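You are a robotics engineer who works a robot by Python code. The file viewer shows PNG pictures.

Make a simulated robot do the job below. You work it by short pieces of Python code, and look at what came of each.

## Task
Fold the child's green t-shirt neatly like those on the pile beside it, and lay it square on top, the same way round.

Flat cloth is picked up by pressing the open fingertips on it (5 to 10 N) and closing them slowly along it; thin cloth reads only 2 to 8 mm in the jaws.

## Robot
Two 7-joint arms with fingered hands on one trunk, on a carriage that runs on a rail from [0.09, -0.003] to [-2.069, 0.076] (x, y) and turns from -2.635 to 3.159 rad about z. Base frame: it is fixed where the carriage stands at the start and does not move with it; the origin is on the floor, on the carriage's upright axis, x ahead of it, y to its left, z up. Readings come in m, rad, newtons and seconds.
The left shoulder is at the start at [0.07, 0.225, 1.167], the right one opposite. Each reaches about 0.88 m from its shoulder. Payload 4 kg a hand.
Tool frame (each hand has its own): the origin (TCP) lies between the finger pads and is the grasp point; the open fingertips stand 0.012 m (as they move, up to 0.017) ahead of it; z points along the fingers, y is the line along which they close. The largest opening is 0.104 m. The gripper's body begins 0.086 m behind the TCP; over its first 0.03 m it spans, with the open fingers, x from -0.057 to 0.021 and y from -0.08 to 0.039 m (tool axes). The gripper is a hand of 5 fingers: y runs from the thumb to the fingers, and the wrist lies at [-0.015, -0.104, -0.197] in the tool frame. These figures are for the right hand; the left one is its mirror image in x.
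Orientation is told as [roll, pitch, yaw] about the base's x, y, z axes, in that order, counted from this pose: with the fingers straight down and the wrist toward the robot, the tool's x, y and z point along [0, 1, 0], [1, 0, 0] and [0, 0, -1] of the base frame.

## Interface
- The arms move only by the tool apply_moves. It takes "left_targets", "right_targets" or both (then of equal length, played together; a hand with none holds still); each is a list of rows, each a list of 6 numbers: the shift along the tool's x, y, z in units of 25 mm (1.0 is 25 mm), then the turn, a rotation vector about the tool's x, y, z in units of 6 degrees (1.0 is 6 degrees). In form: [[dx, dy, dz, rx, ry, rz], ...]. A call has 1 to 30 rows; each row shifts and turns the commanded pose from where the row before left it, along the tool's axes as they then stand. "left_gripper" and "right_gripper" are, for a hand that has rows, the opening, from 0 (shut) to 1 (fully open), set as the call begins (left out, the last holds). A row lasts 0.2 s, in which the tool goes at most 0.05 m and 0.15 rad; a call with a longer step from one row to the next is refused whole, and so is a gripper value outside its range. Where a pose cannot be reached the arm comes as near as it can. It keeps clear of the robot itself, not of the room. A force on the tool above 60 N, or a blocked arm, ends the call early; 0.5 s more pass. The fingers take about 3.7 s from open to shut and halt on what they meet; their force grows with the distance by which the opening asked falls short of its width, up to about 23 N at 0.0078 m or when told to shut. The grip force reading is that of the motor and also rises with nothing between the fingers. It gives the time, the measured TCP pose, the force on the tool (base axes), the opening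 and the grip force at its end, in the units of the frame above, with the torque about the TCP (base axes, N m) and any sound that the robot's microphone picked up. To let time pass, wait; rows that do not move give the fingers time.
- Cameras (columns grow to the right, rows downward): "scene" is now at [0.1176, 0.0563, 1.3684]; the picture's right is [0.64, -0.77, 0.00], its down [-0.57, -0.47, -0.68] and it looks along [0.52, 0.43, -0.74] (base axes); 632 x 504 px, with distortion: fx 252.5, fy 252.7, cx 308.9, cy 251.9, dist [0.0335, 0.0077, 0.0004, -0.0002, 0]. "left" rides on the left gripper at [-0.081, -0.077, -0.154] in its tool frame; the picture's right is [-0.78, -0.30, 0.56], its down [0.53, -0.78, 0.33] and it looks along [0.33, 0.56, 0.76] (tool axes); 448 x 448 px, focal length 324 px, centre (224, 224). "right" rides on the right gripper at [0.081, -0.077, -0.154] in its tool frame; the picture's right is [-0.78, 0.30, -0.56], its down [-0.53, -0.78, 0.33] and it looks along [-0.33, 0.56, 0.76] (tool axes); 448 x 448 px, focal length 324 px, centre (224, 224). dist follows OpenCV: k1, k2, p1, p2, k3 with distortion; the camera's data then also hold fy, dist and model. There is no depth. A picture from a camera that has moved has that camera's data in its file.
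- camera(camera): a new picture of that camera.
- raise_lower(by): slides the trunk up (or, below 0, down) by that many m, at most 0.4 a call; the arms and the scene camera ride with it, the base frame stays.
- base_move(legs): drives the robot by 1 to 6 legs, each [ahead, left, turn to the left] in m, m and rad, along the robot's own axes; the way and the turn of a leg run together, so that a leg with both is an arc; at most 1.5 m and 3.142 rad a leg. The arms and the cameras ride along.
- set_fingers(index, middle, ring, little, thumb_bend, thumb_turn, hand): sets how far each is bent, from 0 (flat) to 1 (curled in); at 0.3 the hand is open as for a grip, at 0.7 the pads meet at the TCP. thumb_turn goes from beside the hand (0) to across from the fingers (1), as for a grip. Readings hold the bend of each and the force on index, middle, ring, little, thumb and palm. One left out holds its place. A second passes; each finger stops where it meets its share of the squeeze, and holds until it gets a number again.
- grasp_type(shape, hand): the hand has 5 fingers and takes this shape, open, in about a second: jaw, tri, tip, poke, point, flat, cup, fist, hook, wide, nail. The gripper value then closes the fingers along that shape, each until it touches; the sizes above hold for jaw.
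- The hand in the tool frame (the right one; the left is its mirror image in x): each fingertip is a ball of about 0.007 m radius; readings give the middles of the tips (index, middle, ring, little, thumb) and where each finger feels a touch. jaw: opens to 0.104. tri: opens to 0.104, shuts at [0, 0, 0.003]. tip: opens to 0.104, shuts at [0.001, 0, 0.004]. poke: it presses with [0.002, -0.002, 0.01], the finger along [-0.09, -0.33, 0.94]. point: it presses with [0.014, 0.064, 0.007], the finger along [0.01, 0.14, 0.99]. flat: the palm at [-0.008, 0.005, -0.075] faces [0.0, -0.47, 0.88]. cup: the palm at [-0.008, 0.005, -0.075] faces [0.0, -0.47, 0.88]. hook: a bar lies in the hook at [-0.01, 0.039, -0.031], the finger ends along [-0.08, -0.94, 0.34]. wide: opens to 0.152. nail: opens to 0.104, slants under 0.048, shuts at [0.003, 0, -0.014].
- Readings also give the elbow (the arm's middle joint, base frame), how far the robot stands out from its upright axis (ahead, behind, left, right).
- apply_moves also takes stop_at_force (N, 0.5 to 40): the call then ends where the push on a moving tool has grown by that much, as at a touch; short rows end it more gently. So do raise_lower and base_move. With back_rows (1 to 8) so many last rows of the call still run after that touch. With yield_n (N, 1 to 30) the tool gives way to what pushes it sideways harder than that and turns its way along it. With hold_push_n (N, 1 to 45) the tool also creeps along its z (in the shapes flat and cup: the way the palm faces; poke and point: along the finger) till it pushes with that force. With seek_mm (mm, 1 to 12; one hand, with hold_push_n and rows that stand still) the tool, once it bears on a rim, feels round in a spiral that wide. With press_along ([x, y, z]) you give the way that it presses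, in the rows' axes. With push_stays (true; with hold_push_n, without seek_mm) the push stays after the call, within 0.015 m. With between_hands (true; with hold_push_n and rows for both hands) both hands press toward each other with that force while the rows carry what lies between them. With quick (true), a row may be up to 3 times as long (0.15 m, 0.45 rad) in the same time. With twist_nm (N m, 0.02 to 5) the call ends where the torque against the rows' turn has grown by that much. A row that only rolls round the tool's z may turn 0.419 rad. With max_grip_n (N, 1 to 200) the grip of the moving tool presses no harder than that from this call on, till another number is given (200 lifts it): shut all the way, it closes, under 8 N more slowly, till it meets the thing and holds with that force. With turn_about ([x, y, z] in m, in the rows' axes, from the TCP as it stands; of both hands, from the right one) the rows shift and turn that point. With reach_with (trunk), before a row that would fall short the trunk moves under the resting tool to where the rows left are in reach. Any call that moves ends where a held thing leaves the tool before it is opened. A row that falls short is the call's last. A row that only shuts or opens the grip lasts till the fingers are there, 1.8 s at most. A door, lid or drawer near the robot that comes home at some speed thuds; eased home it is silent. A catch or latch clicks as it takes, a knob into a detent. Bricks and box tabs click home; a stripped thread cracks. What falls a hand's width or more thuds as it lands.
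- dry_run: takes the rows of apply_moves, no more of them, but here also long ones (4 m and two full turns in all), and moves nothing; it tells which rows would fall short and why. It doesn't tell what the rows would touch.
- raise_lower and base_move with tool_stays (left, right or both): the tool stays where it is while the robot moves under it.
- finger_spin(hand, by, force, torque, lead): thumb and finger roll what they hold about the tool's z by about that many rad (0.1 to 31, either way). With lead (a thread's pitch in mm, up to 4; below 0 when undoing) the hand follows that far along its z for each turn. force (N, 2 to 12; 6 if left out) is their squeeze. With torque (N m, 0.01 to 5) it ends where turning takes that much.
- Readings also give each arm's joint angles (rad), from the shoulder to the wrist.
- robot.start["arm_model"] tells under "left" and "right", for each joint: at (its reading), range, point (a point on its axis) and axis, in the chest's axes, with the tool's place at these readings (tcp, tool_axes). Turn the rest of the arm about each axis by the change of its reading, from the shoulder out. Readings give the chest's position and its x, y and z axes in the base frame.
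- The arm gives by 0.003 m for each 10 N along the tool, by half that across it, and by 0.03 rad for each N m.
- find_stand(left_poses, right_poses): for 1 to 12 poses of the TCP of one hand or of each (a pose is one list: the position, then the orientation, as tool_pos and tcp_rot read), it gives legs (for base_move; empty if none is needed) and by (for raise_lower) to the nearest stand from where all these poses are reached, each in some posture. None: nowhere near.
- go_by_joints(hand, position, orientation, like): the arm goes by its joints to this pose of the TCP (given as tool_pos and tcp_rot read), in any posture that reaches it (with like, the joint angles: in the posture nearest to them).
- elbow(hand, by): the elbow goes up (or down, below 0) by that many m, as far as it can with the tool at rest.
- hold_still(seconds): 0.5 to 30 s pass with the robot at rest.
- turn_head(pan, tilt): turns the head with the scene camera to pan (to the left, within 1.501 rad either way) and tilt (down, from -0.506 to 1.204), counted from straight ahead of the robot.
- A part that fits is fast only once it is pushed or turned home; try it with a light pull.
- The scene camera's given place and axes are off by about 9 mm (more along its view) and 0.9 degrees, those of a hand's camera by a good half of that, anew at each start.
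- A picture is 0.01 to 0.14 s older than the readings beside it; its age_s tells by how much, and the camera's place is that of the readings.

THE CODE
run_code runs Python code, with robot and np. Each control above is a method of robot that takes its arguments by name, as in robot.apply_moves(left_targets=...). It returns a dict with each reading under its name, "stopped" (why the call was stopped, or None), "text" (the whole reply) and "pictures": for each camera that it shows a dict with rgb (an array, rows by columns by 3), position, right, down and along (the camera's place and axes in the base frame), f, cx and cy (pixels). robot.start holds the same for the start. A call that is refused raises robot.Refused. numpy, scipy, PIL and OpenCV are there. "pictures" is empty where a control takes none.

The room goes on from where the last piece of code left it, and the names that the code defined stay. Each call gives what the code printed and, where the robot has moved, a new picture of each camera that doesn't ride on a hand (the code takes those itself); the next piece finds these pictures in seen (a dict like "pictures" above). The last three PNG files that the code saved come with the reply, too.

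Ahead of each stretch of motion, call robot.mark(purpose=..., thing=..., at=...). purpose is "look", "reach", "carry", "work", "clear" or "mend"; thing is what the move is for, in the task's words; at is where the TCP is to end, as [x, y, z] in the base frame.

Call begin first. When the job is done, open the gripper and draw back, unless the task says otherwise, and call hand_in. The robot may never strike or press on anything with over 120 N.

Request:
begin()

```text
The code runs in /workdir/runs/start0.
time_s: 0.0
left_tool_pos: [0.4334, 0.4502, 1.0576]
left_tcp_rot: [0.0, 0.0, 0.0]
left_contact_force: [0.0, 0.0, 0.0]
left_torque: [0.0, 0.0, 0.0]
left_grip_width: 0.1036
left_grip_force: 0.0
left_shape: jaw
left_bend: [0.3, 0.3, 0.3, 0.3, 0.3, 0.97]
left_finger forces: [0.0, 0.1, 0.0, 0.0, 0.0, 0.0]
left_fingertips: [[-0.0062, 0.0579, 0.0026], [0.0108, 0.0587, 0.0045], [0.0278, 0.0597, -0.0003], [0.0432, 0.0563, -0.0192], [-0.0001, -0.0593, 0.0016]]
left_joint angles: [0.024, 1.21, 0.552, 2.098, 1.269, -1.632, 0.318]
left_elbow: [0.09, 0.547, 1.057]
right_tool_pos: [0.4436, 0.0828, 1.0449]
right_tcp_rot: [0.0, 0.0, 0.0]
right_contact_force: [0.0, 0.0, 0.0]
right_torque: [0.0, 0.0, 0.0]
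right_grip_width: 0.1037
right_grip_force: 0.1
right_shape: jaw
right_bend: [0.3, 0.3, 0.3, 0.3, 0.3, 0.97]
right_finger forces: [0.1, 0.0, 0.0, 0.1, 0.0, 0.0]
right_fingertips: [[0.0064, 0.0584, 0.0035], [-0.0118, 0.0589, 0.0037], [-0.0284, 0.0589, 0.0006], [-0.0429, 0.0575, -0.0192], [-0.0006, -0.0592, 0.0021]]
right_joint angles: [1.866, 0.124, -1.592, 1.946, -1.918, 1.639, -1.326]
right_elbow: [0.395, -0.247, 1.266]
trunk travel left (down, up): [-0.662, 0.278]
robot x, y, heading: [-0.0006, 0.0014, 0.005]
stands out: [0.52, 2.29, 0.62, 0.31]
chest position: [-0.0, -0.0, 1.1672]
chest axes: [[1.0, 0.0, 0.0], [0.0, 1.0, 0.0], [0.0, 0.0, 1.0]]
head pan, tilt: [0.695, 0.827]
at 0 s; pictures: scene
```

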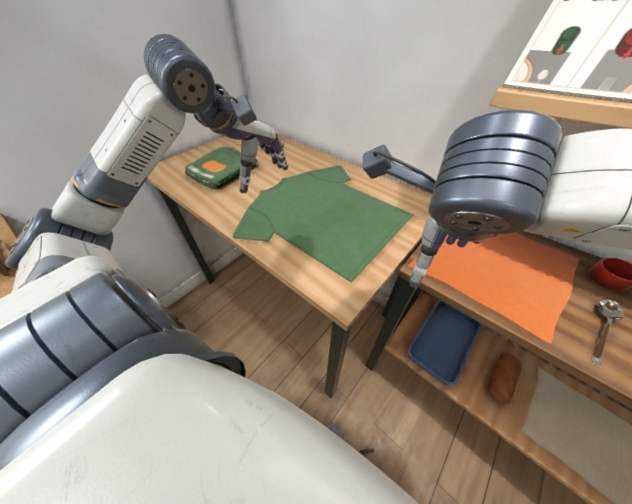

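```python
from PIL import Image
import json
print({k:v for k,v in robot.start.items() if k not in('pictures','text')})
pics={}
for c in ['scene','left','right']:
    r=robot.camera(camera=c)
    p=r['pictures'][c]; pics[c]=p
    print(c,{k:v for k,v in p.items() if k!='rgb'})
    im=Image.fromarray(p['rgb']); 
    s=2
    im.resize((im.width*s,im.height*s),Image.LANCZOS).save(f'{c}.png')
```

```text
{'stopped': None, 'time_s': 0.0, 'left_tool_pos': [0.4334, 0.4502, 1.0576], 'left_tcp_rot': [0.0, 0.0, 0.0], 'left_contact_force': [0.0, 0.0, 0.0], 'left_torque': [0.0, 0.0, 0.0], 'left_grip_width': 0.1036, 'left_grip_force': 0.0, 'left_shape': 'jaw', 'left_bend': [0.3, 0.3, 0.3, 0.3, 0.3, 0.97], 'left_finger forces': [0.0, 0.1, 0.0, 0.0, 0.0, 0.0], 'left_fingertips': [[-0.0062, 0.0579, 0.0026], [0.0108, 0.0587, 0.0045], [0.0278, 0.0597, -0.0003], [0.0432, 0.0563, -0.0192], [-0.0001, -0.0593, 0.0016]], 'left_joint angles': [0.024, 1.21, 0.552, 2.098, 1.269, -1.632, 0.318], 'left_elbow': [0.09, 0.547, 1.057], 'right_tool_pos': [0.4436, 0.0828, 1.0449], 'right_tcp_rot': [0.0, 0.0, 0.0], 'right_contact_force': [0.0, 0.0, 0.0], 'right_torque': [0.0, 0.0, 0.0], 'right_grip_width': 0.1037, 'right_grip_force': 0.1, 'right_shape': 'jaw', 'right_bend': [0.3, 0.3, 0.3, 0.3, 0.3, 0.97], 'right_finger forces': [0.1, 0.0, 0.0, 0.1, 0.0, 0.0], 'right_fingertips': [[0.0064, 0.0584, 0.0035], [-0.0118, 0.0589, 0.0037], [-0.0284, 0.0589, 0.0006], [-0.0429, 0.0575, -0.0192], [-0.0006, -0.0592, 0.0021]], 'right_joint angles': [1.866, 0.124, -1.592, 1.946, -1.918, 1.639, -1.326], 'right_elbow': [0.395, -0.247, 1.266], 'trunk travel left (down, up)': [-0.662, 0.278], 'robot x, y, heading': [-0.0006, 0.0014, 0.005], 'stands out': [0.52, 2.29, 0.62, 0.31], 'chest position': [-0.0, -0.0, 1.1672], 'chest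 axes': [[1.0, 0.0, 0.0], [0.0, 1.0, 0.0], [0.0, 0.0, 1.0]], 'head pan, tilt': [0.695, 0.827], 'arm_model': {'left': {'at': [0.02496, 1.21004, 0.55187, 2.09858, 1.26903, -1.63188, 0.3173], 'range': [[-1.15192, 2.96706], [-0.40143, 2.56563], [-2.56563, 2.56563], [0.03491, 2.51327], [-2.86234, 2.86234], [-2.00713, 2.00713], [-3.00197, 3.00197]], 'point': [[0.07, 0.155, 0.0], [0.07, 0.225, 0.0], [0.0709, 0.3204, -0.036], [0.0898, 0.5468, -0.1098], [0.1721, 0.5329, -0.0473], [0.3289, 0.4652, 0.0876], [0.362, 0.4652, 0.0437]], 'axis': [[0.0, -1.0, 0.0], [0.9997, 0.0, 0.0249], [-0.0088, -0.9356, 0.3529], [0.5439, -0.3007, -0.7834], [-0.7205, 0.3114, -0.6197], [-0.2492, -0.9501, -0.1877], [-0.602, 0.0002, 0.7985]], 'slides': [False, False, False, False, False, False, False], 'tcp': [0.4334, 0.4502, -0.1096], 'tool_axes': [[0.0001, 1.0, -0.0002], [1.0, -0.0001, 0.0003], [0.0003, -0.0002, -1.0]]}, 'right': {'at': [1.86628, 0.12322, -1.59122, 1.94639, -1.91759, 1.63869, -1.32645], 'range': [[-1.15192, 2.96706], [-0.40143, 2.56563], [-2.56563, 2.56563], [0.03491, 2.51327], [-2.86234, 2.86234], [-2.00713, 2.00713], [-3.00197, 3.00197]], 'point': [[0.07, -0.155, 0.0], [0.07, -0.225, 0.0], [0.1668, -0.2375, 0.0295], [0.3953, -0.247, 0.0986], [0.3899, -0.1428, 0.0948], [0.3392, 0.0678, 0.075], [0.3723, 0.0678, 0.031]], 'axis': [[0.0, -1.0, 0.0], [0.2911, 0.0, -0.9567], [0.9494, -0.1229, 0.2889], [-0.2887, 0.0203, 0.9572], [-0.2333, 0.9682, -0.0909], [-0.7752, -0.2416, -0.5837], [0.6015, -0.0001, -0.7989]], 'slides': [False, False, False, False, False, False, False], 'tcp': [0.4435, 0.0828, -0.1223], 'tool_axes': [[0.0004, 1.0, 0.0001], [1.0, -0.0004, -0.0004], [-0.0004, 0.0001, -1.0]]}}}
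scene {'position': array([0.1176, 0.0563, 1.3684]), 'right': array([ 0.6398, -0.7686,  0.    ]), 'down': array([-0.5658, -0.471 , -0.6768]), 'along': array([ 0.5201,  0.433 , -0.7362]), 'f': 252.5, 'cx': 308.9, 'cy': 251.9, 'fy': 252.7, 'dist': array([ 0.0335,  0.0077,  0.0004, -0.0002,  0.    ]), 'model': 'radial', 'age_s': 0.037}
left {'position': array([0.3561, 0.3689, 1.2121]), 'right': array([-0.2948, -0.7771, -0.5561]), 'down': array([-0.7772,  0.5335, -0.3335]), 'along': array([ 0.5559,  0.3339, -0.7612]), 'f': 324.1, 'cx': 224.0, 'cy': 224.0, 'age_s': 0.035}
right {'position': array([0.3669, 0.1637, 1.1995]), 'right': array([ 0.2967, -0.7755,  0.5574]), 'down': array([-0.7763, -0.5358, -0.3322]), 'along': array([ 0.5562, -0.3341, -0.7609]), 'f': 324.1, 'cx': 224.0, 'cy': 224.0, 'age_s': 0.015}
at 0 s; pictures: scene.png, left.png, right.png
```

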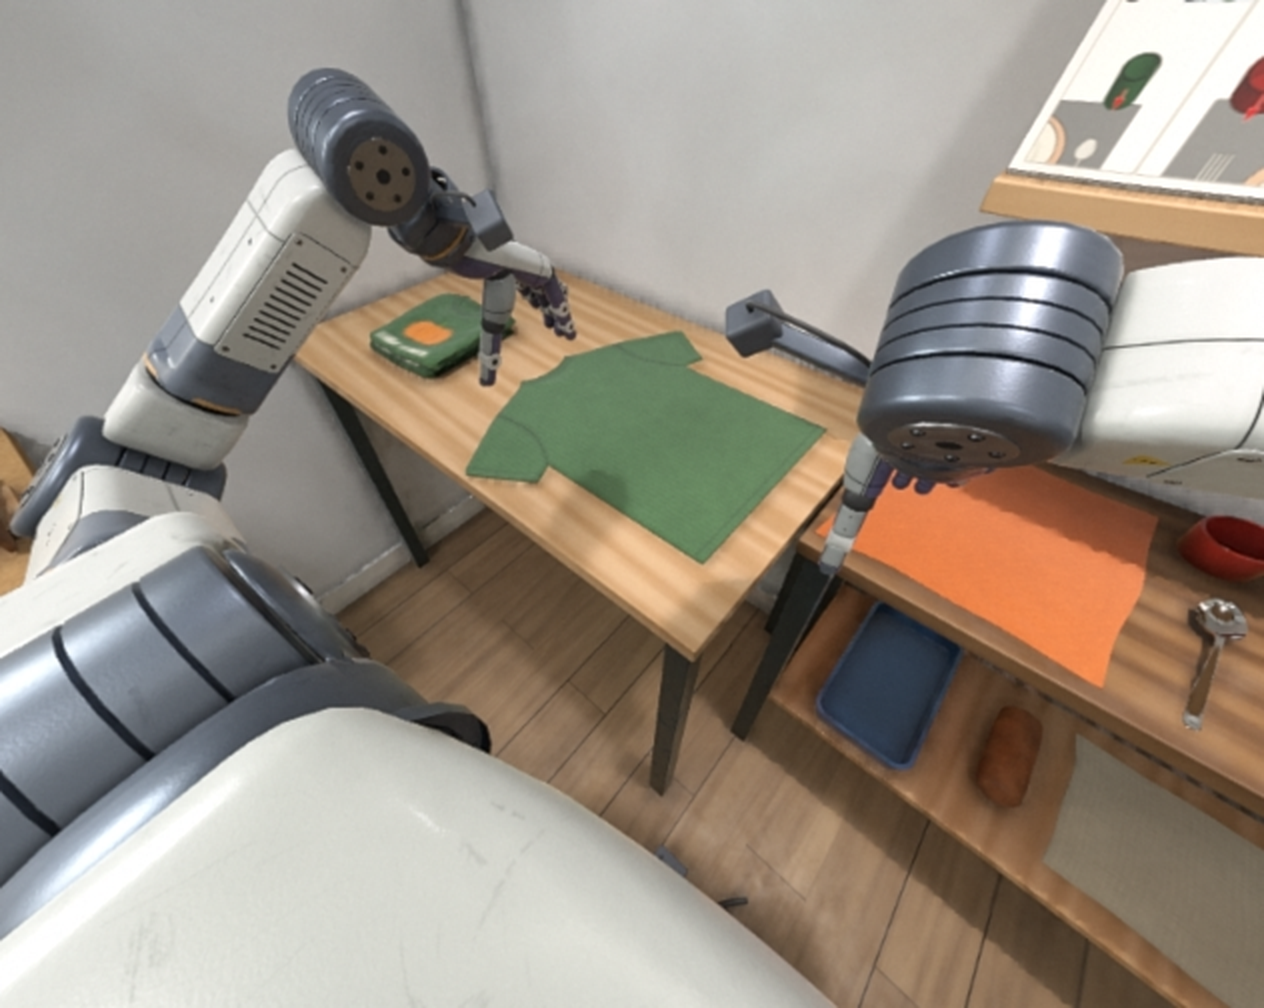

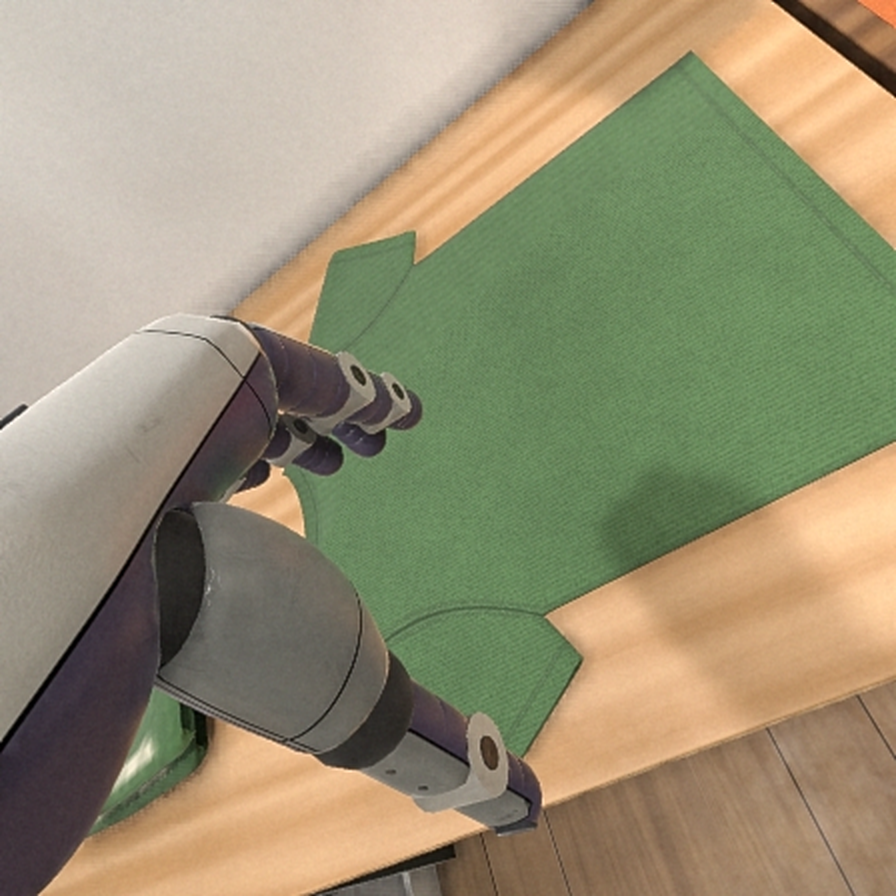

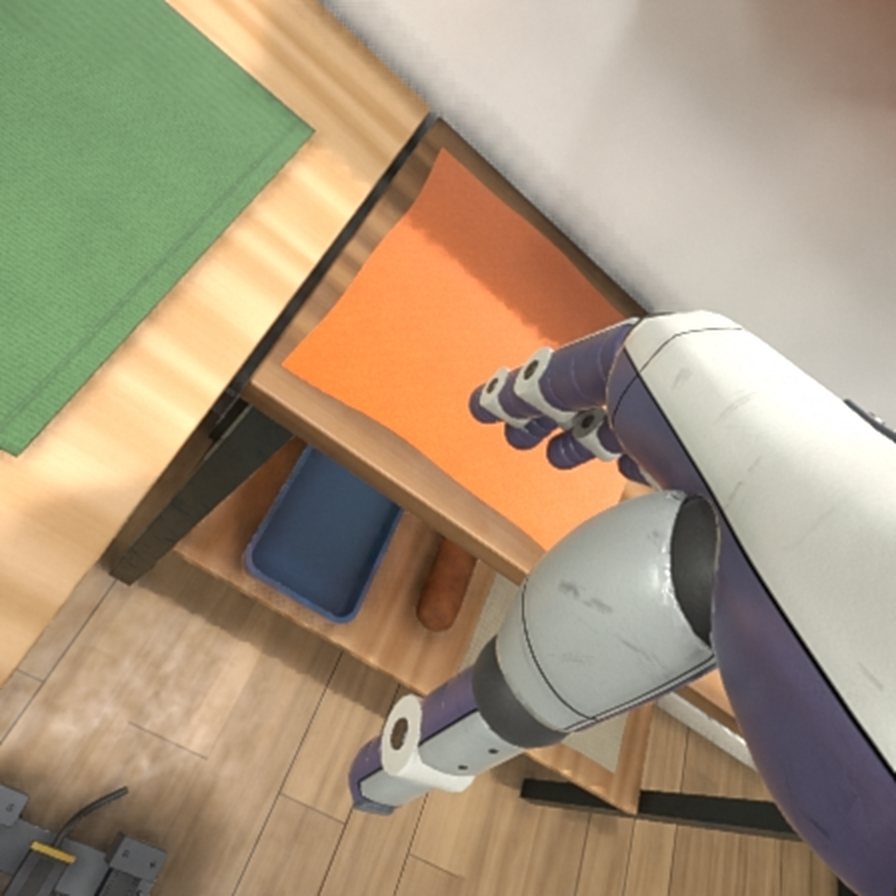

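```python
import cv2
from scipy.spatial.transform import Rotation as Rot
def ray(p,u,v):
    if 'dist' in p:
        K=np.array([[p['f'],0,p['cx']],[0,p.get('fy',p['f']),p['cy']],[0,0,1]])
        x,y=cv2.undistortPoints(np.array([[[u,v]]],float),K,np.array(p['dist'],float))[0,0]
    else:
        x,y=(u-p['cx'])/p['f'],(v-p['cy'])/p['f']
    d=np.array(p['along'])+x*np.array(p['right'])+y*np.array(p['down'])
    return np.array(p['position']),d/np.linalg.norm(d)
def tri(obs):
    A=np.zeros((3,3));b=np.zeros(3);rs=[]
    for p,u,v in obs:
        o,d=ray(p,u,v);M=np.eye(3)-np.outer(d,d);A+=M;b+=M@o;rs.append((o,M))
    X=np.linalg.solve(A,b)
    return X,[np.linalg.norm(M@(X-o)) for o,M in rs]
def onz(p,u,v,z):
    o,d=ray(p,u,v);return o+d*(z-o[2])/d[2]
def proj(p,X):
    X=np.asarray(X,float);D=X-np.array(p['position'])
    z=D@np.array(p['along']);x=D@np.array(p['right'])/z;y=D@np.array(p['down'])/z
    if 'dist' in p:
        k1,k2,p1,p2,k3=p['dist'];r2=x*x+y*y;s=1+k1*r2+k2*r2**2+k3*r2**3
        x,y=x*s+2*p1*x*y+p2*(r2+2*x*x),y*s+p1*(r2+2*y*y)+2*p2*x*y
    u=p['cx']+p['f']*x;v=p['cy']+p.get('fy',p['f'])*y
    u=np.where(z>0.01,u,-1e4)
    return np.stack([u,v],-1)
def ortho(p,z,xr=(0.3,1.05),yr=(0.1,1.3),res=0.001,grid=0.05,name=None,marks=()):
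    xs=np.arange(xr[1],xr[0],-res);ys=np.arange(yr[1],yr[0],-res)
    X,Y=np.meshgrid(xs,ys,indexing='ij')
    uv=proj(p,np.stack([X,Y,np.full_like(X,z)],-1)).astype(np.float32)
    im=cv2.remap(np.ascontiguousarray(p['rgb']),uv[...,0],uv[...,1],cv2.INTER_CUBIC)
    if grid:
        ov=im.copy()
        for x in np.arange(np.ceil(xr[0]/grid)*grid,xr[1],grid):
            r=int(round((xr[1]-x)/res));cv2.line(ov,(0,r),(im.shape[1],r),(255,255,255),1);cv2.putText(im,f'{x:.2f}',(2,r-2),0,0.4,(0,0,255),1);cv2.putText(ov,f'{x:.2f}',(2,r-2),0,0.4,(0,0,255),1)
        for y in np.arange(np.ceil(yr[0]/grid)*grid,yr[1],grid):
            c=int(round((yr[1]-y)/res));cv2.line(ov,(c,0),(c,im.shape[0]),(255,255,255),1);cv2.putText(im,f'{y:.2f}',(c+1,12),0,0.4,(0,0,255),1);cv2.putText(ov,f'{y:.2f}',(c+1,12),0,0.4,(0,0,255),1)
        im=cv2.addWeighted(im,0.75,ov,0.25,0)
    for m in marks:
        cv2.circle(im,(int(round((yr[1]-m[1])/res)),int(round((xr[1]-m[0])/res))),3,(255,0,0),-1)
    if name: Image.fromarray(im).save(name)
    return im
S,L,R=pics['scene'],pics['left'],pics['right']
print(tri([(S,412,215),(L,346,25.5),(R,157.5,65.5)]))
print(tri([(L,346,25.5),(R,157.5,65.5)]))
print(tri([(S,351.5,281),(R,8,228)]))
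print(tri([(S,269.5,241.5),(L,291.5,329.5)]))
print(tri([(S,351,180),(L,208,115.5)]))
print(tri([(S,341,165.5),(L,165.5,126)]))
```

```text
(array([0.84595243, 0.21583728, 0.81454772]), [np.float64(0.012052430969320845), np.float64(0.008179860370721296), np.float64(0.00626687880753653)])
(array([0.86030987, 0.21297346, 0.79506216]), [np.float64(0.0019185155500364367), np.float64(0.0019185155500364257)])
(array([0.47419983, 0.2160576 , 0.85185436]), [np.float64(0.0016247541612024006), np.float64(0.0016247541612023249)])
(array([0.45630231, 0.50243718, 0.82080951]), [np.float64(0.005694287108693442), np.float64(0.005694287108693288)])
(array([0.88848627, 0.49051512, 0.82444906]), [np.float64(0.008952101715154051), np.float64(0.008952101715153852)])
(array([0.97404861, 0.59535879, 0.81251033]), [np.float64(0.008660951992429361), np.float64(0.008660951992429224)])
at 0 s; pictures: none, as the robot has not moved
```

```python
ortho(S,0.81,name='o_scene.png');ortho(L,0.81,name='o_left.png')
Image.fromarray(S['rgb'][130:205,170:275]).resize((1050,750),Image.BICUBIC).save('pile.png')
```

```text
at 0 s; pictures: o_scene.png, o_left.png, pile.png
```

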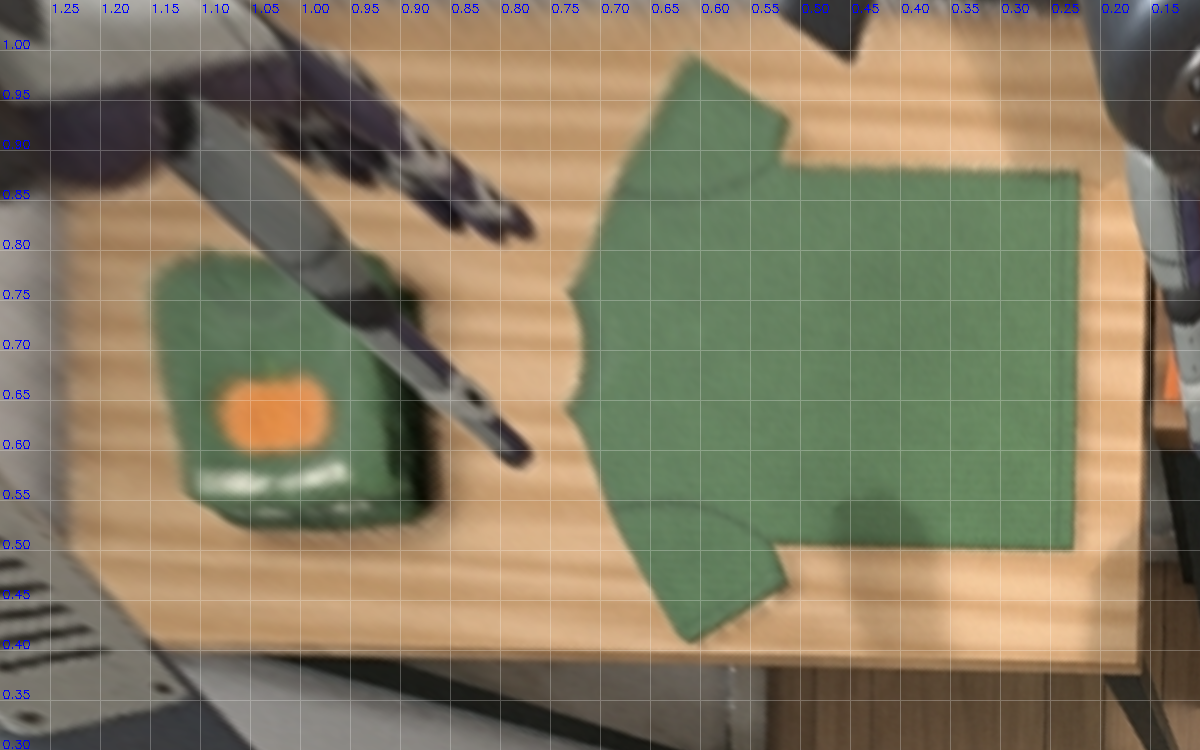

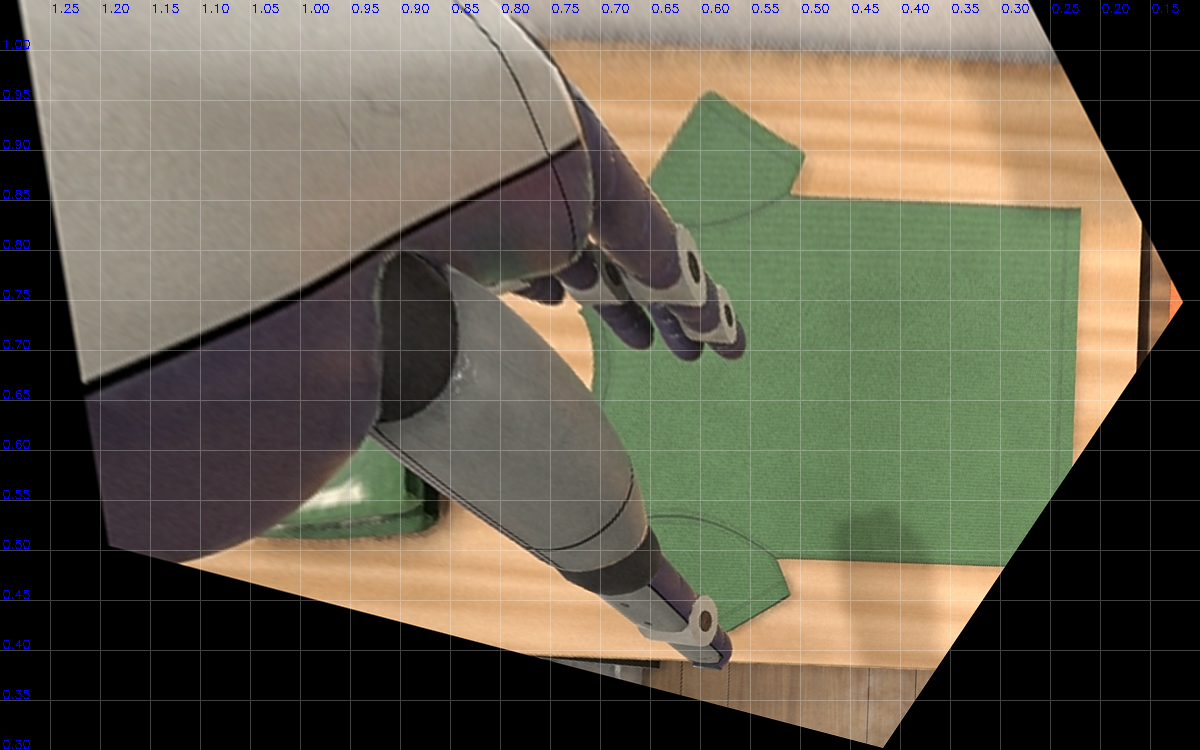

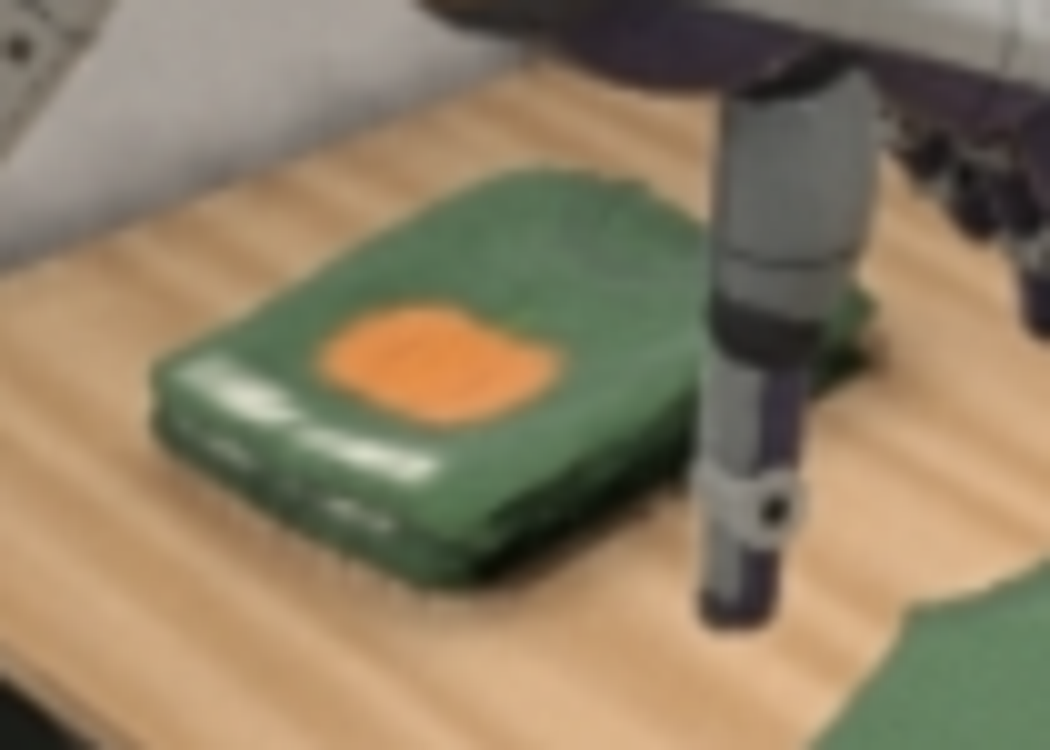

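```python
for name,poses in dict(pile_c=[[0.64,0.97,0.87,0,0,0.9]],pile_near=[[0.53,0.97,0.87,0,0,0.9]],pile_tilt=[[0.55,0.97,0.87,0,-0.8,1.0]],pile_side=[[0.64,0.88,0.87,0,-0.8,1.0]],farsh=[[0.83,0.66,0.82,0,0,0.5]],farsl=[[0.92,0.57,0.82,0,0,0.4]],farsl2=[[0.92,0.57,0.82,0,-0.5,0.4]]).items():
    try:
        r=robot.find_stand(left_poses=poses)
        print(name,r['text'] if 'text' in r else r)
    except Exception as e: print(name,'EXC',e)
print(robot.start['text'])
print([m for m in dir(robot) if not m.startswith('_')])
```

```text
pile_c legs: None
by: None
pile_near legs: None
by: None
pile_tilt legs: None
by: None
pile_side legs: [[0.0901, -0.0033, 0.0]]
by: -0.2
farsh legs: None
by: None
farsl legs: None
by: None
farsl2 legs: [[0.0901, -0.0033, 0.0], [0.0, 0.0, -0.524]]
by: -0.2
time_s: 0.0
left_tool_pos: [0.4334, 0.4502, 1.0576]
left_tcp_rot: [0.0, 0.0, 0.0]
left_contact_force: [0.0, 0.0, 0.0]
left_torque: [0.0, 0.0, 0.0]
left_grip_width: 0.1036
left_grip_force: 0.0
left_shape: jaw
left_bend: [0.3, 0.3, 0.3, 0.3, 0.3, 0.97]
left_finger forces: [0.0, 0.1, 0.0, 0.0, 0.0, 0.0]
left_fingertips: [[-0.0062, 0.0579, 0.0026], [0.0108, 0.0587, 0.0045], [0.0278, 0.0597, -0.0003], [0.0432, 0.0563, -0.0192], [-0.0001, -0.0593, 0.0016]]
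left_joint angles: [0.024, 1.21, 0.552, 2.098, 1.269, -1.632, 0.318]
left_elbow: [0.09, 0.547, 1.057]
right_tool_pos: [0.4436, 0.0828, 1.0449]
right_tcp_rot: [0.0, 0.0, 0.0]
right_contact_force: [0.0, 0.0, 0.0]
right_torque: [0.0, 0.0, 0.0]
right_grip_width: 0.1037
right_grip_force: 0.1
right_shape: jaw
right_bend: [0.3, 0.3, 0.3, 0.3, 0.3, 0.97]
right_finger forces: [0.1, 0.0, 0.0, 0.1, 0.0, 0.0]
right_fingertips: [[0.0064, 0.0584, 0.0035], [-0.0118, 0.0589, 0.0037], [-0.0284, 0.0589, 0.0006], [-0.0429, 0.0575, -0.0192], [-0.0006, -0.0592, 0.0021]]
right_joint angles: [1.866, 0.124, -1.592, 1.946, -1.918, 1.639, -1.326]
right_elbow: [0.395, -0.247, 1.266]
trunk travel left (down, up): [-0.662, 0.278]
robot x, y, heading: [-0.0006, 0.0014, 0.005]
stands out: [0.52, 2.29, 0.62, 0.31]
chest position: [-0.0, -0.0, 1.1672]
chest axes: [[1.0, 0.0, 0.0], [0.0, 1.0, 0.0], [0.0, 0.0, 1.0]]
head pan, tilt: [0.695, 0.827]
['Refused', 'start']
at 0 s; pictures: scene
```

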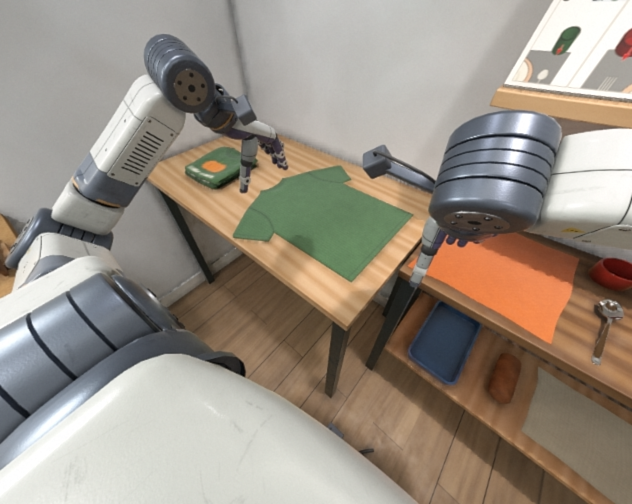

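```python
from scipy.optimize import least_squares, minimize
from scipy.spatial.transform import Slerp
np.set_printoptions(precision=4,suppress=True,linewidth=160)
R0=np.array([[0,1,0],[1,0,0],[0,0,-1.]]).T
def rpy2R(r): return Rot.from_euler('xyz',r).as_matrix()@R0
def R2rpy(Rm): return Rot.from_matrix(Rm@R0.T).as_euler('xyz')
AM=robot.start['arm_model']
def fk(hand,q,full=False):
    m=AM[hand];Rm=np.eye(3);t=np.zeros(3);pts=[]
    for i in range(7):
        a=np.array(m['axis'][i]);a=a/np.linalg.norm(a);p=np.array(m['point'][i])
        pts.append(Rm@p+t)
        Ri=Rot.from_rotvec(a*(q[i]-m['at'][i])).as_matrix()
        t=t+Rm@(p-Ri@p);Rm=Rm@Ri
    P=Rm@np.array(m['tcp'])+t;Rt=Rm@np.array(m['tool_axes']).T
    return (P,Rt,np.array(pts)) if full else (P,Rt)
for e in [0.035,0.1,0.2,0.3,0.4,0.6,0.8]:
    q=list(AM['left']['at']);q[3]=e
    P,Rt,pts=fk('left',q,True);print(e,np.linalg.norm(pts[5]-pts[1]),np.linalg.norm(P-pts[5]),Rt.T@(pts[5]-P))
P,Rt,pts=fk('left',[0,0,0,0,0,0,0],True);print(P,Rt,pts)
# fingertips in scene picture
st=robot.start
im=Image.fromarray(S['rgb']).resize((632*4,504*4),Image.BICUBIC);a=np.array(im)
for h in ['left','right']:
    Pm=np.array(st[h+'_tool_pos']);Rm=rpy2R(st[h+'_tcp_rot'])
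    for t in st[h+'_fingertips']:
        uv=proj(S,Pm+Rm@np.array(t));print(h,uv);cv2.circle(a,tuple(int(x) for x in (uv+0.5)*4),3,(255,0,0),-1)
Image.fromarray(a[500:1250,850:2050]).save('tips.png')
```

```text
0.035 0.6605963126413484 0.22368077700151173 [ 0.015  -0.1044 -0.1972]
0.1 0.6611712007120083 0.22368077700151162 [ 0.015  -0.1044 -0.1972]
0.2 0.6606933593380874 0.22368077700151165 [ 0.015  -0.1044 -0.1972]
0.3 0.6585656417807472 0.2236807770015116 [ 0.015  -0.1044 -0.1972]
0.4 0.6547933809640369 0.22368077700151176 [ 0.015  -0.1044 -0.1972]
0.6 0.642357150206311 0.2236807770015116 [ 0.015  -0.1044 -0.1972]
0.8 0.6235092971116859 0.22368077700151176 [ 0.015  -0.1044 -0.1972]
[ 0.0348  0.21   -0.8804] [[ 0.      0.7987 -0.6017]
 [ 1.     -0.0002 -0.0002]
 [-0.0002 -0.6017 -0.7987]] [[ 0.07    0.155   0.    ]
 [ 0.07    0.225   0.    ]
 [ 0.07    0.225  -0.102 ]
 [ 0.09    0.2249 -0.34  ]
 [ 0.0701  0.2249 -0.4424]
 [ 0.0701  0.225  -0.66  ]
 [ 0.0701  0.225  -0.715 ]]
left [283.7321 174.1144]
left [278.8236 172.2556]
left [273.8261 167.8372]
left [267.3016 158.7696]
left [243.1033 195.283 ]
right [432.3565 245.3853]
right [442.7547 250.0741]
right [453.3128 253.3732]
right [467.4656 249.9026]
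right [407.1777 289.2375]
at 0 s; pictures: tips.png
```

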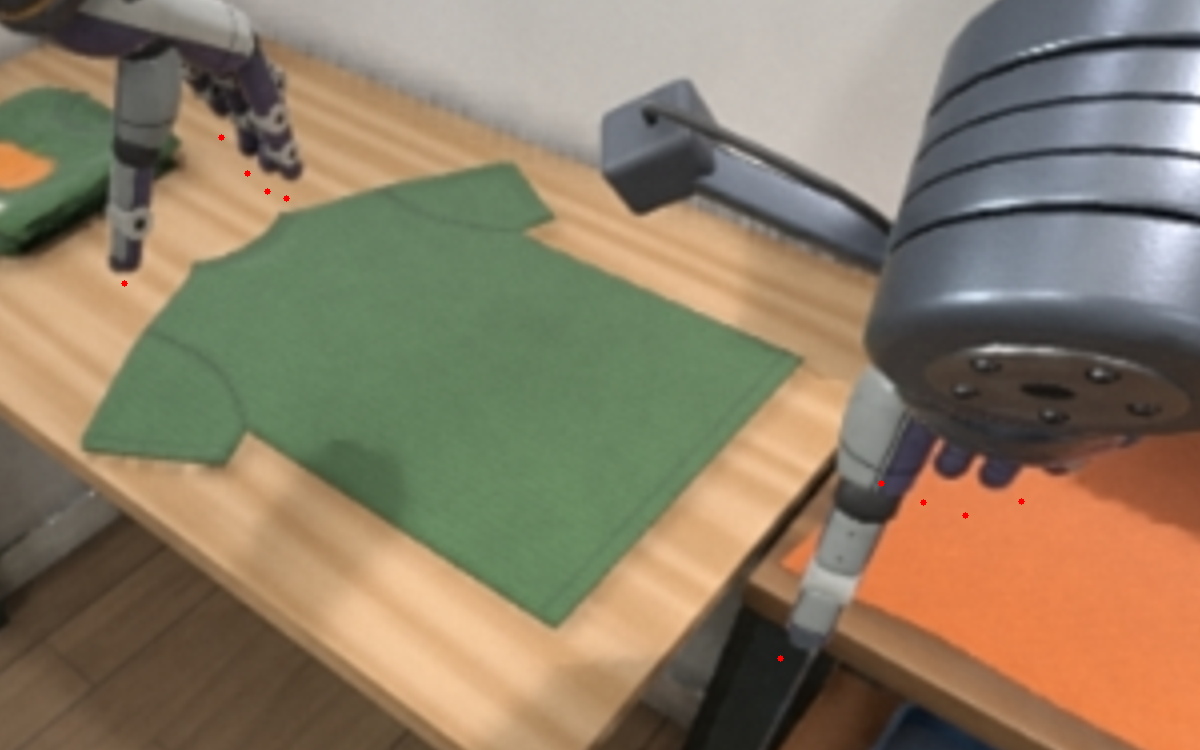

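```python
def zoom(p,box,s,name=None,pts=(),step=10):
    u0,v0,u1,v1=box
    a=np.array(Image.fromarray(p['rgb'][v0:v1,u0:u1]).resize(((u1-u0)*s,(v1-v0)*s),Image.BICUBIC))
    for u in range(int(np.ceil(u0/step))*step,u1,step):
        c=int((u-u0+0.5)*s);cv2.line(a,(c,0),(c,6),(255,255,0),1);cv2.putText(a,str(u),(c-10,18),0,0.35,(255,255,0),1)
    for v in range(int(np.ceil(v0/step))*step,v1,step):
        c=int((v-v0+0.5)*s);cv2.line(a,(0,c),(6,c),(255,255,0),1);cv2.putText(a,str(v),(8,c+4),0,0.35,(255,255,0),1)
    for q in pts:
        cv2.circle(a,(int((q[0]-u0+0.5)*s),int((q[1]-v0+0.5)*s)),3,(255,0,0),-1)
    if name: Image.fromarray(a).save(name)
    return a
def tipsW(st,h):
    Pm=np.array(st[h+'_tool_pos']);Rm=rpy2R(st[h+'_tcp_rot'])
    return np.array([Pm+Rm@np.array(t) for t in st[h+'_fingertips']])
zoom(L,(90,150,310,440),4,'a.png',proj(L,tipsW(st,'left')),20);print(proj(L,tipsW(st,'left')))
zoom(R,(140,150,360,440),4,'b.png',proj(R,tipsW(st,'right')),20);print(proj(R,tipsW(st,'right')))
```

```text
[[207.9971 205.3949]
 [190.8698 218.9581]
 [168.4453 228.4453]
 [133.8122 235.4181]
 [262.242  393.1555]]
[[238.3184 205.7009]
 [258.1255 219.699 ]
 [278.2251 230.8392]
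 [313.3035 234.554 ]
 [184.6814 394.4336]]
at 0 s; pictures: a.png, b.png
```

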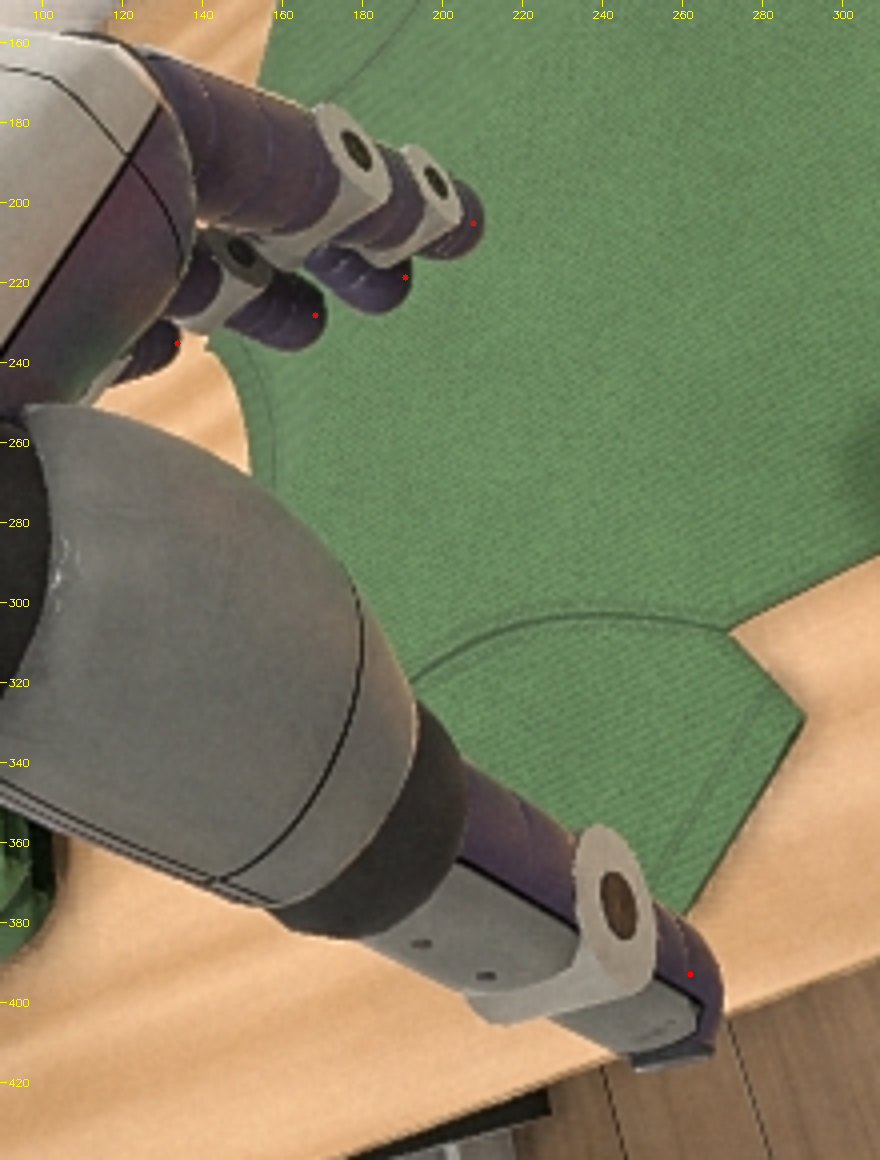

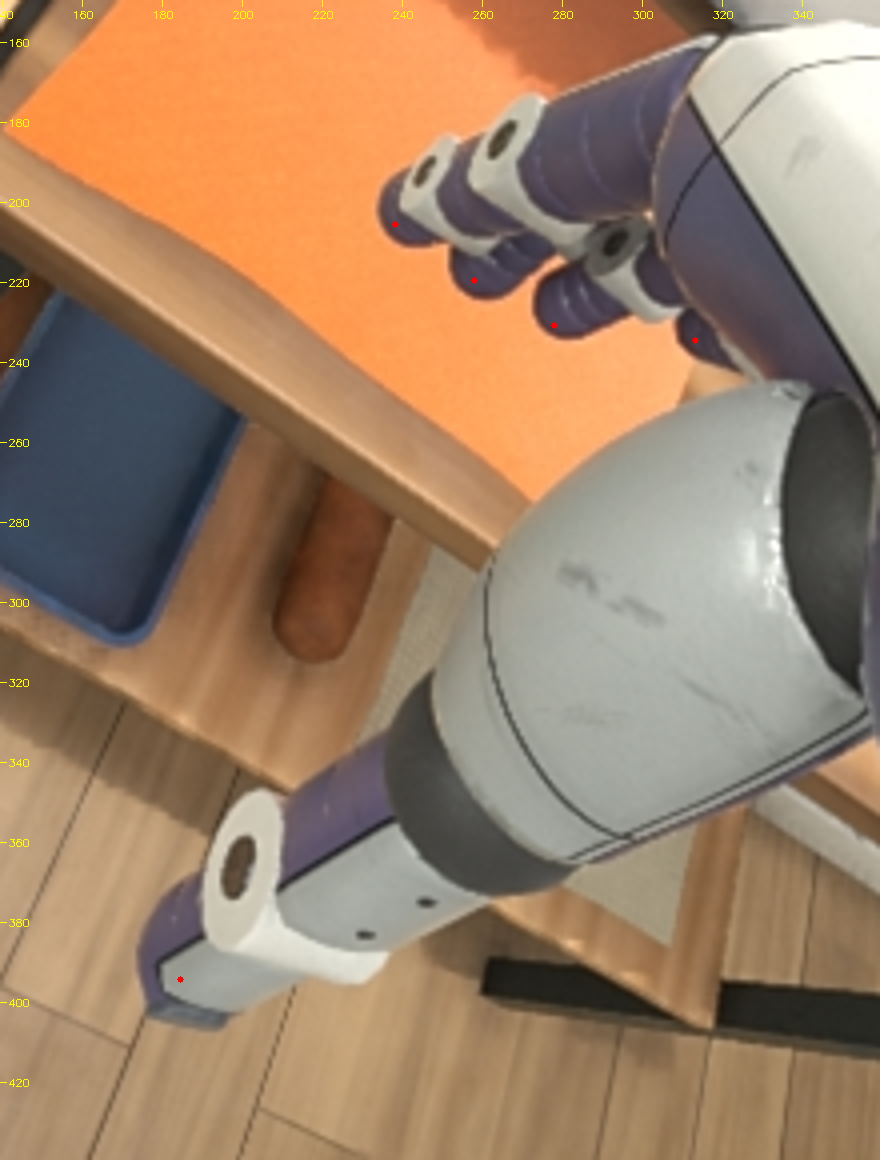

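```python
def corr(p,c):
    # c: 3 shifts (camera axes), 3 turns (camera axes)
    M=np.array([p['right'],p['down'],p['along']]).T
    u,_,vt=np.linalg.svd(M);M=u@vt
    M2=M@Rot.from_rotvec(c[3:]).as_matrix()
    q=dict(p);q['position']=np.array(p['position'])+M@c[:3];q['right'],q['down'],q['along']=M2.T
    return q
tl,tr=tipsW(st,'left'),tipsW(st,'right')
known=[('left',L,tl[0],(201,204),2.5),('left',L,tl[1],(183,218.5),2.5),('left',L,tl[2],(161.5,228),2.5),('left',L,tl[4],(256,398),3),
('right',R,tr[0],(243.5,201.5),2.5),('right',R,tr[1],(261,214.5),2.5),('right',R,tr[2],(282.5,224.5),2.5),('right',R,tr[4],(189,390),3),
('scene',S,tl[0],(284,166),1.2),('scene',S,tl[4],(243,189.3),1.2),('scene',S,tr[4],(414,282),1.2),('scene',S,tr[1],(450.2,240),1.5),('scene',S,tr[2],(461.3,242.5),1.5)]
feat={'fh':[('scene',S,(413.25,213.75)),('left',L,(345.5,25)),('right',R,(157,65))],
'nh':[('scene',S,(351,281.5)),('right',R,(7.5,227.5))],
'na':[('scene',S,(273.75,232.5)),('left',L,(271.5,307))],
'nsl':[('scene',S,(269,241)),('left',L,(290.5,329))],
'nst':[('scene',S,(232.5,236.5))],
'fa':[('scene',S,(343.25,183)),('left',L,(206.5,131.5))],
'fsl':[('scene',S,(350.75,178.75)),('left',L,(207.5,115))],
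'fst':[('scene',S,(340,165.25)),('left',L,(165.5,125))],
'nn':[('scene',S,(260.25,190.5))],
'fn':[('scene',S,(282,178)),('left',L,(141,235))]}
cams=['scene','left','right']
def BA(zprior=(0.81,0.1)):
    names=list(feat)
    def unpack(x):
        return {c:x[6*i:6*i+6] for i,c in enumerate(cams)},x[18],{n:np.array([x[19+2*i],x[20+2*i],x[18]]) for i,n in enumerate(names)}
    def res(x):
        C,z,P=unpack(x);r=[]
        for c in cams:
            k=1 if c=='scene' else 0.6
            r+=list(C[c][:3]/(np.array([0.005,0.005,0.008])*k))+list(C[c][3:]/(np.radians(0.7)*k))
        r.append((z-zprior[0])/zprior[1])
        for c,p,X,uv,s in known: r+=list((proj(corr(p,C[c]),X)-uv)/s)
        for n in names:
            for c,p,uv in feat[n]: r+=list((proj(corr(p,C[c]),P[n])-uv)/0.7)
        return np.array(r)
    x0=np.r_[np.zeros(18),0.81,np.concatenate([onz(feat[n][0][1],*feat[n][0][2],0.81)[:2] for n in names])]
    s=least_squares(res,x0,x_scale=0.01)
    cov=np.linalg.inv(s.jac.T@s.jac)
    C,z,P=unpack(s.x);print('cost',s.cost,'z',z,'+-',np.sqrt(cov[18,18]))
    return C,z,P
CAL,ZT,PT=BA()
for c in cams: print(c,CAL[c][:3],np.degrees(CAL[c][3:]))
for n in PT: print(n,PT[n])
ortho(corr(S,CAL['scene']),ZT,name='o_scene.png');ortho(corr(L,CAL['left']),ZT,name='o_left.png')
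```

```text
cost 10.805645223121736 z 0.8019705945678078 +- 0.00485292692894507
scene [-0.0031  0.006   0.0112] [-0.715  -0.2744  1.1626]
left [ 0.0022 -0.0001  0.004 ] [-0.0604  0.4927 -0.2807]
right [-0.0014  0.0025  0.0008] [-0.1224 -0.327   0.0055]
fh [0.8458 0.2143 0.802 ]
nh [0.4846 0.2267 0.802 ]
na [0.4925 0.5203 0.802 ]
nsl [0.4562 0.5075 0.802 ]
nst [0.3998 0.6102 0.802 ]
fa [0.8586 0.5064 0.802 ]
fsl [0.8966 0.492  0.802 ]
fst [0.9629 0.5889 0.802 ]
nn [0.6253 0.7219 0.802 ]
fn [0.7405 0.7161 0.802 ]
at 0 s; pictures: o_scene.png, o_left.png
```

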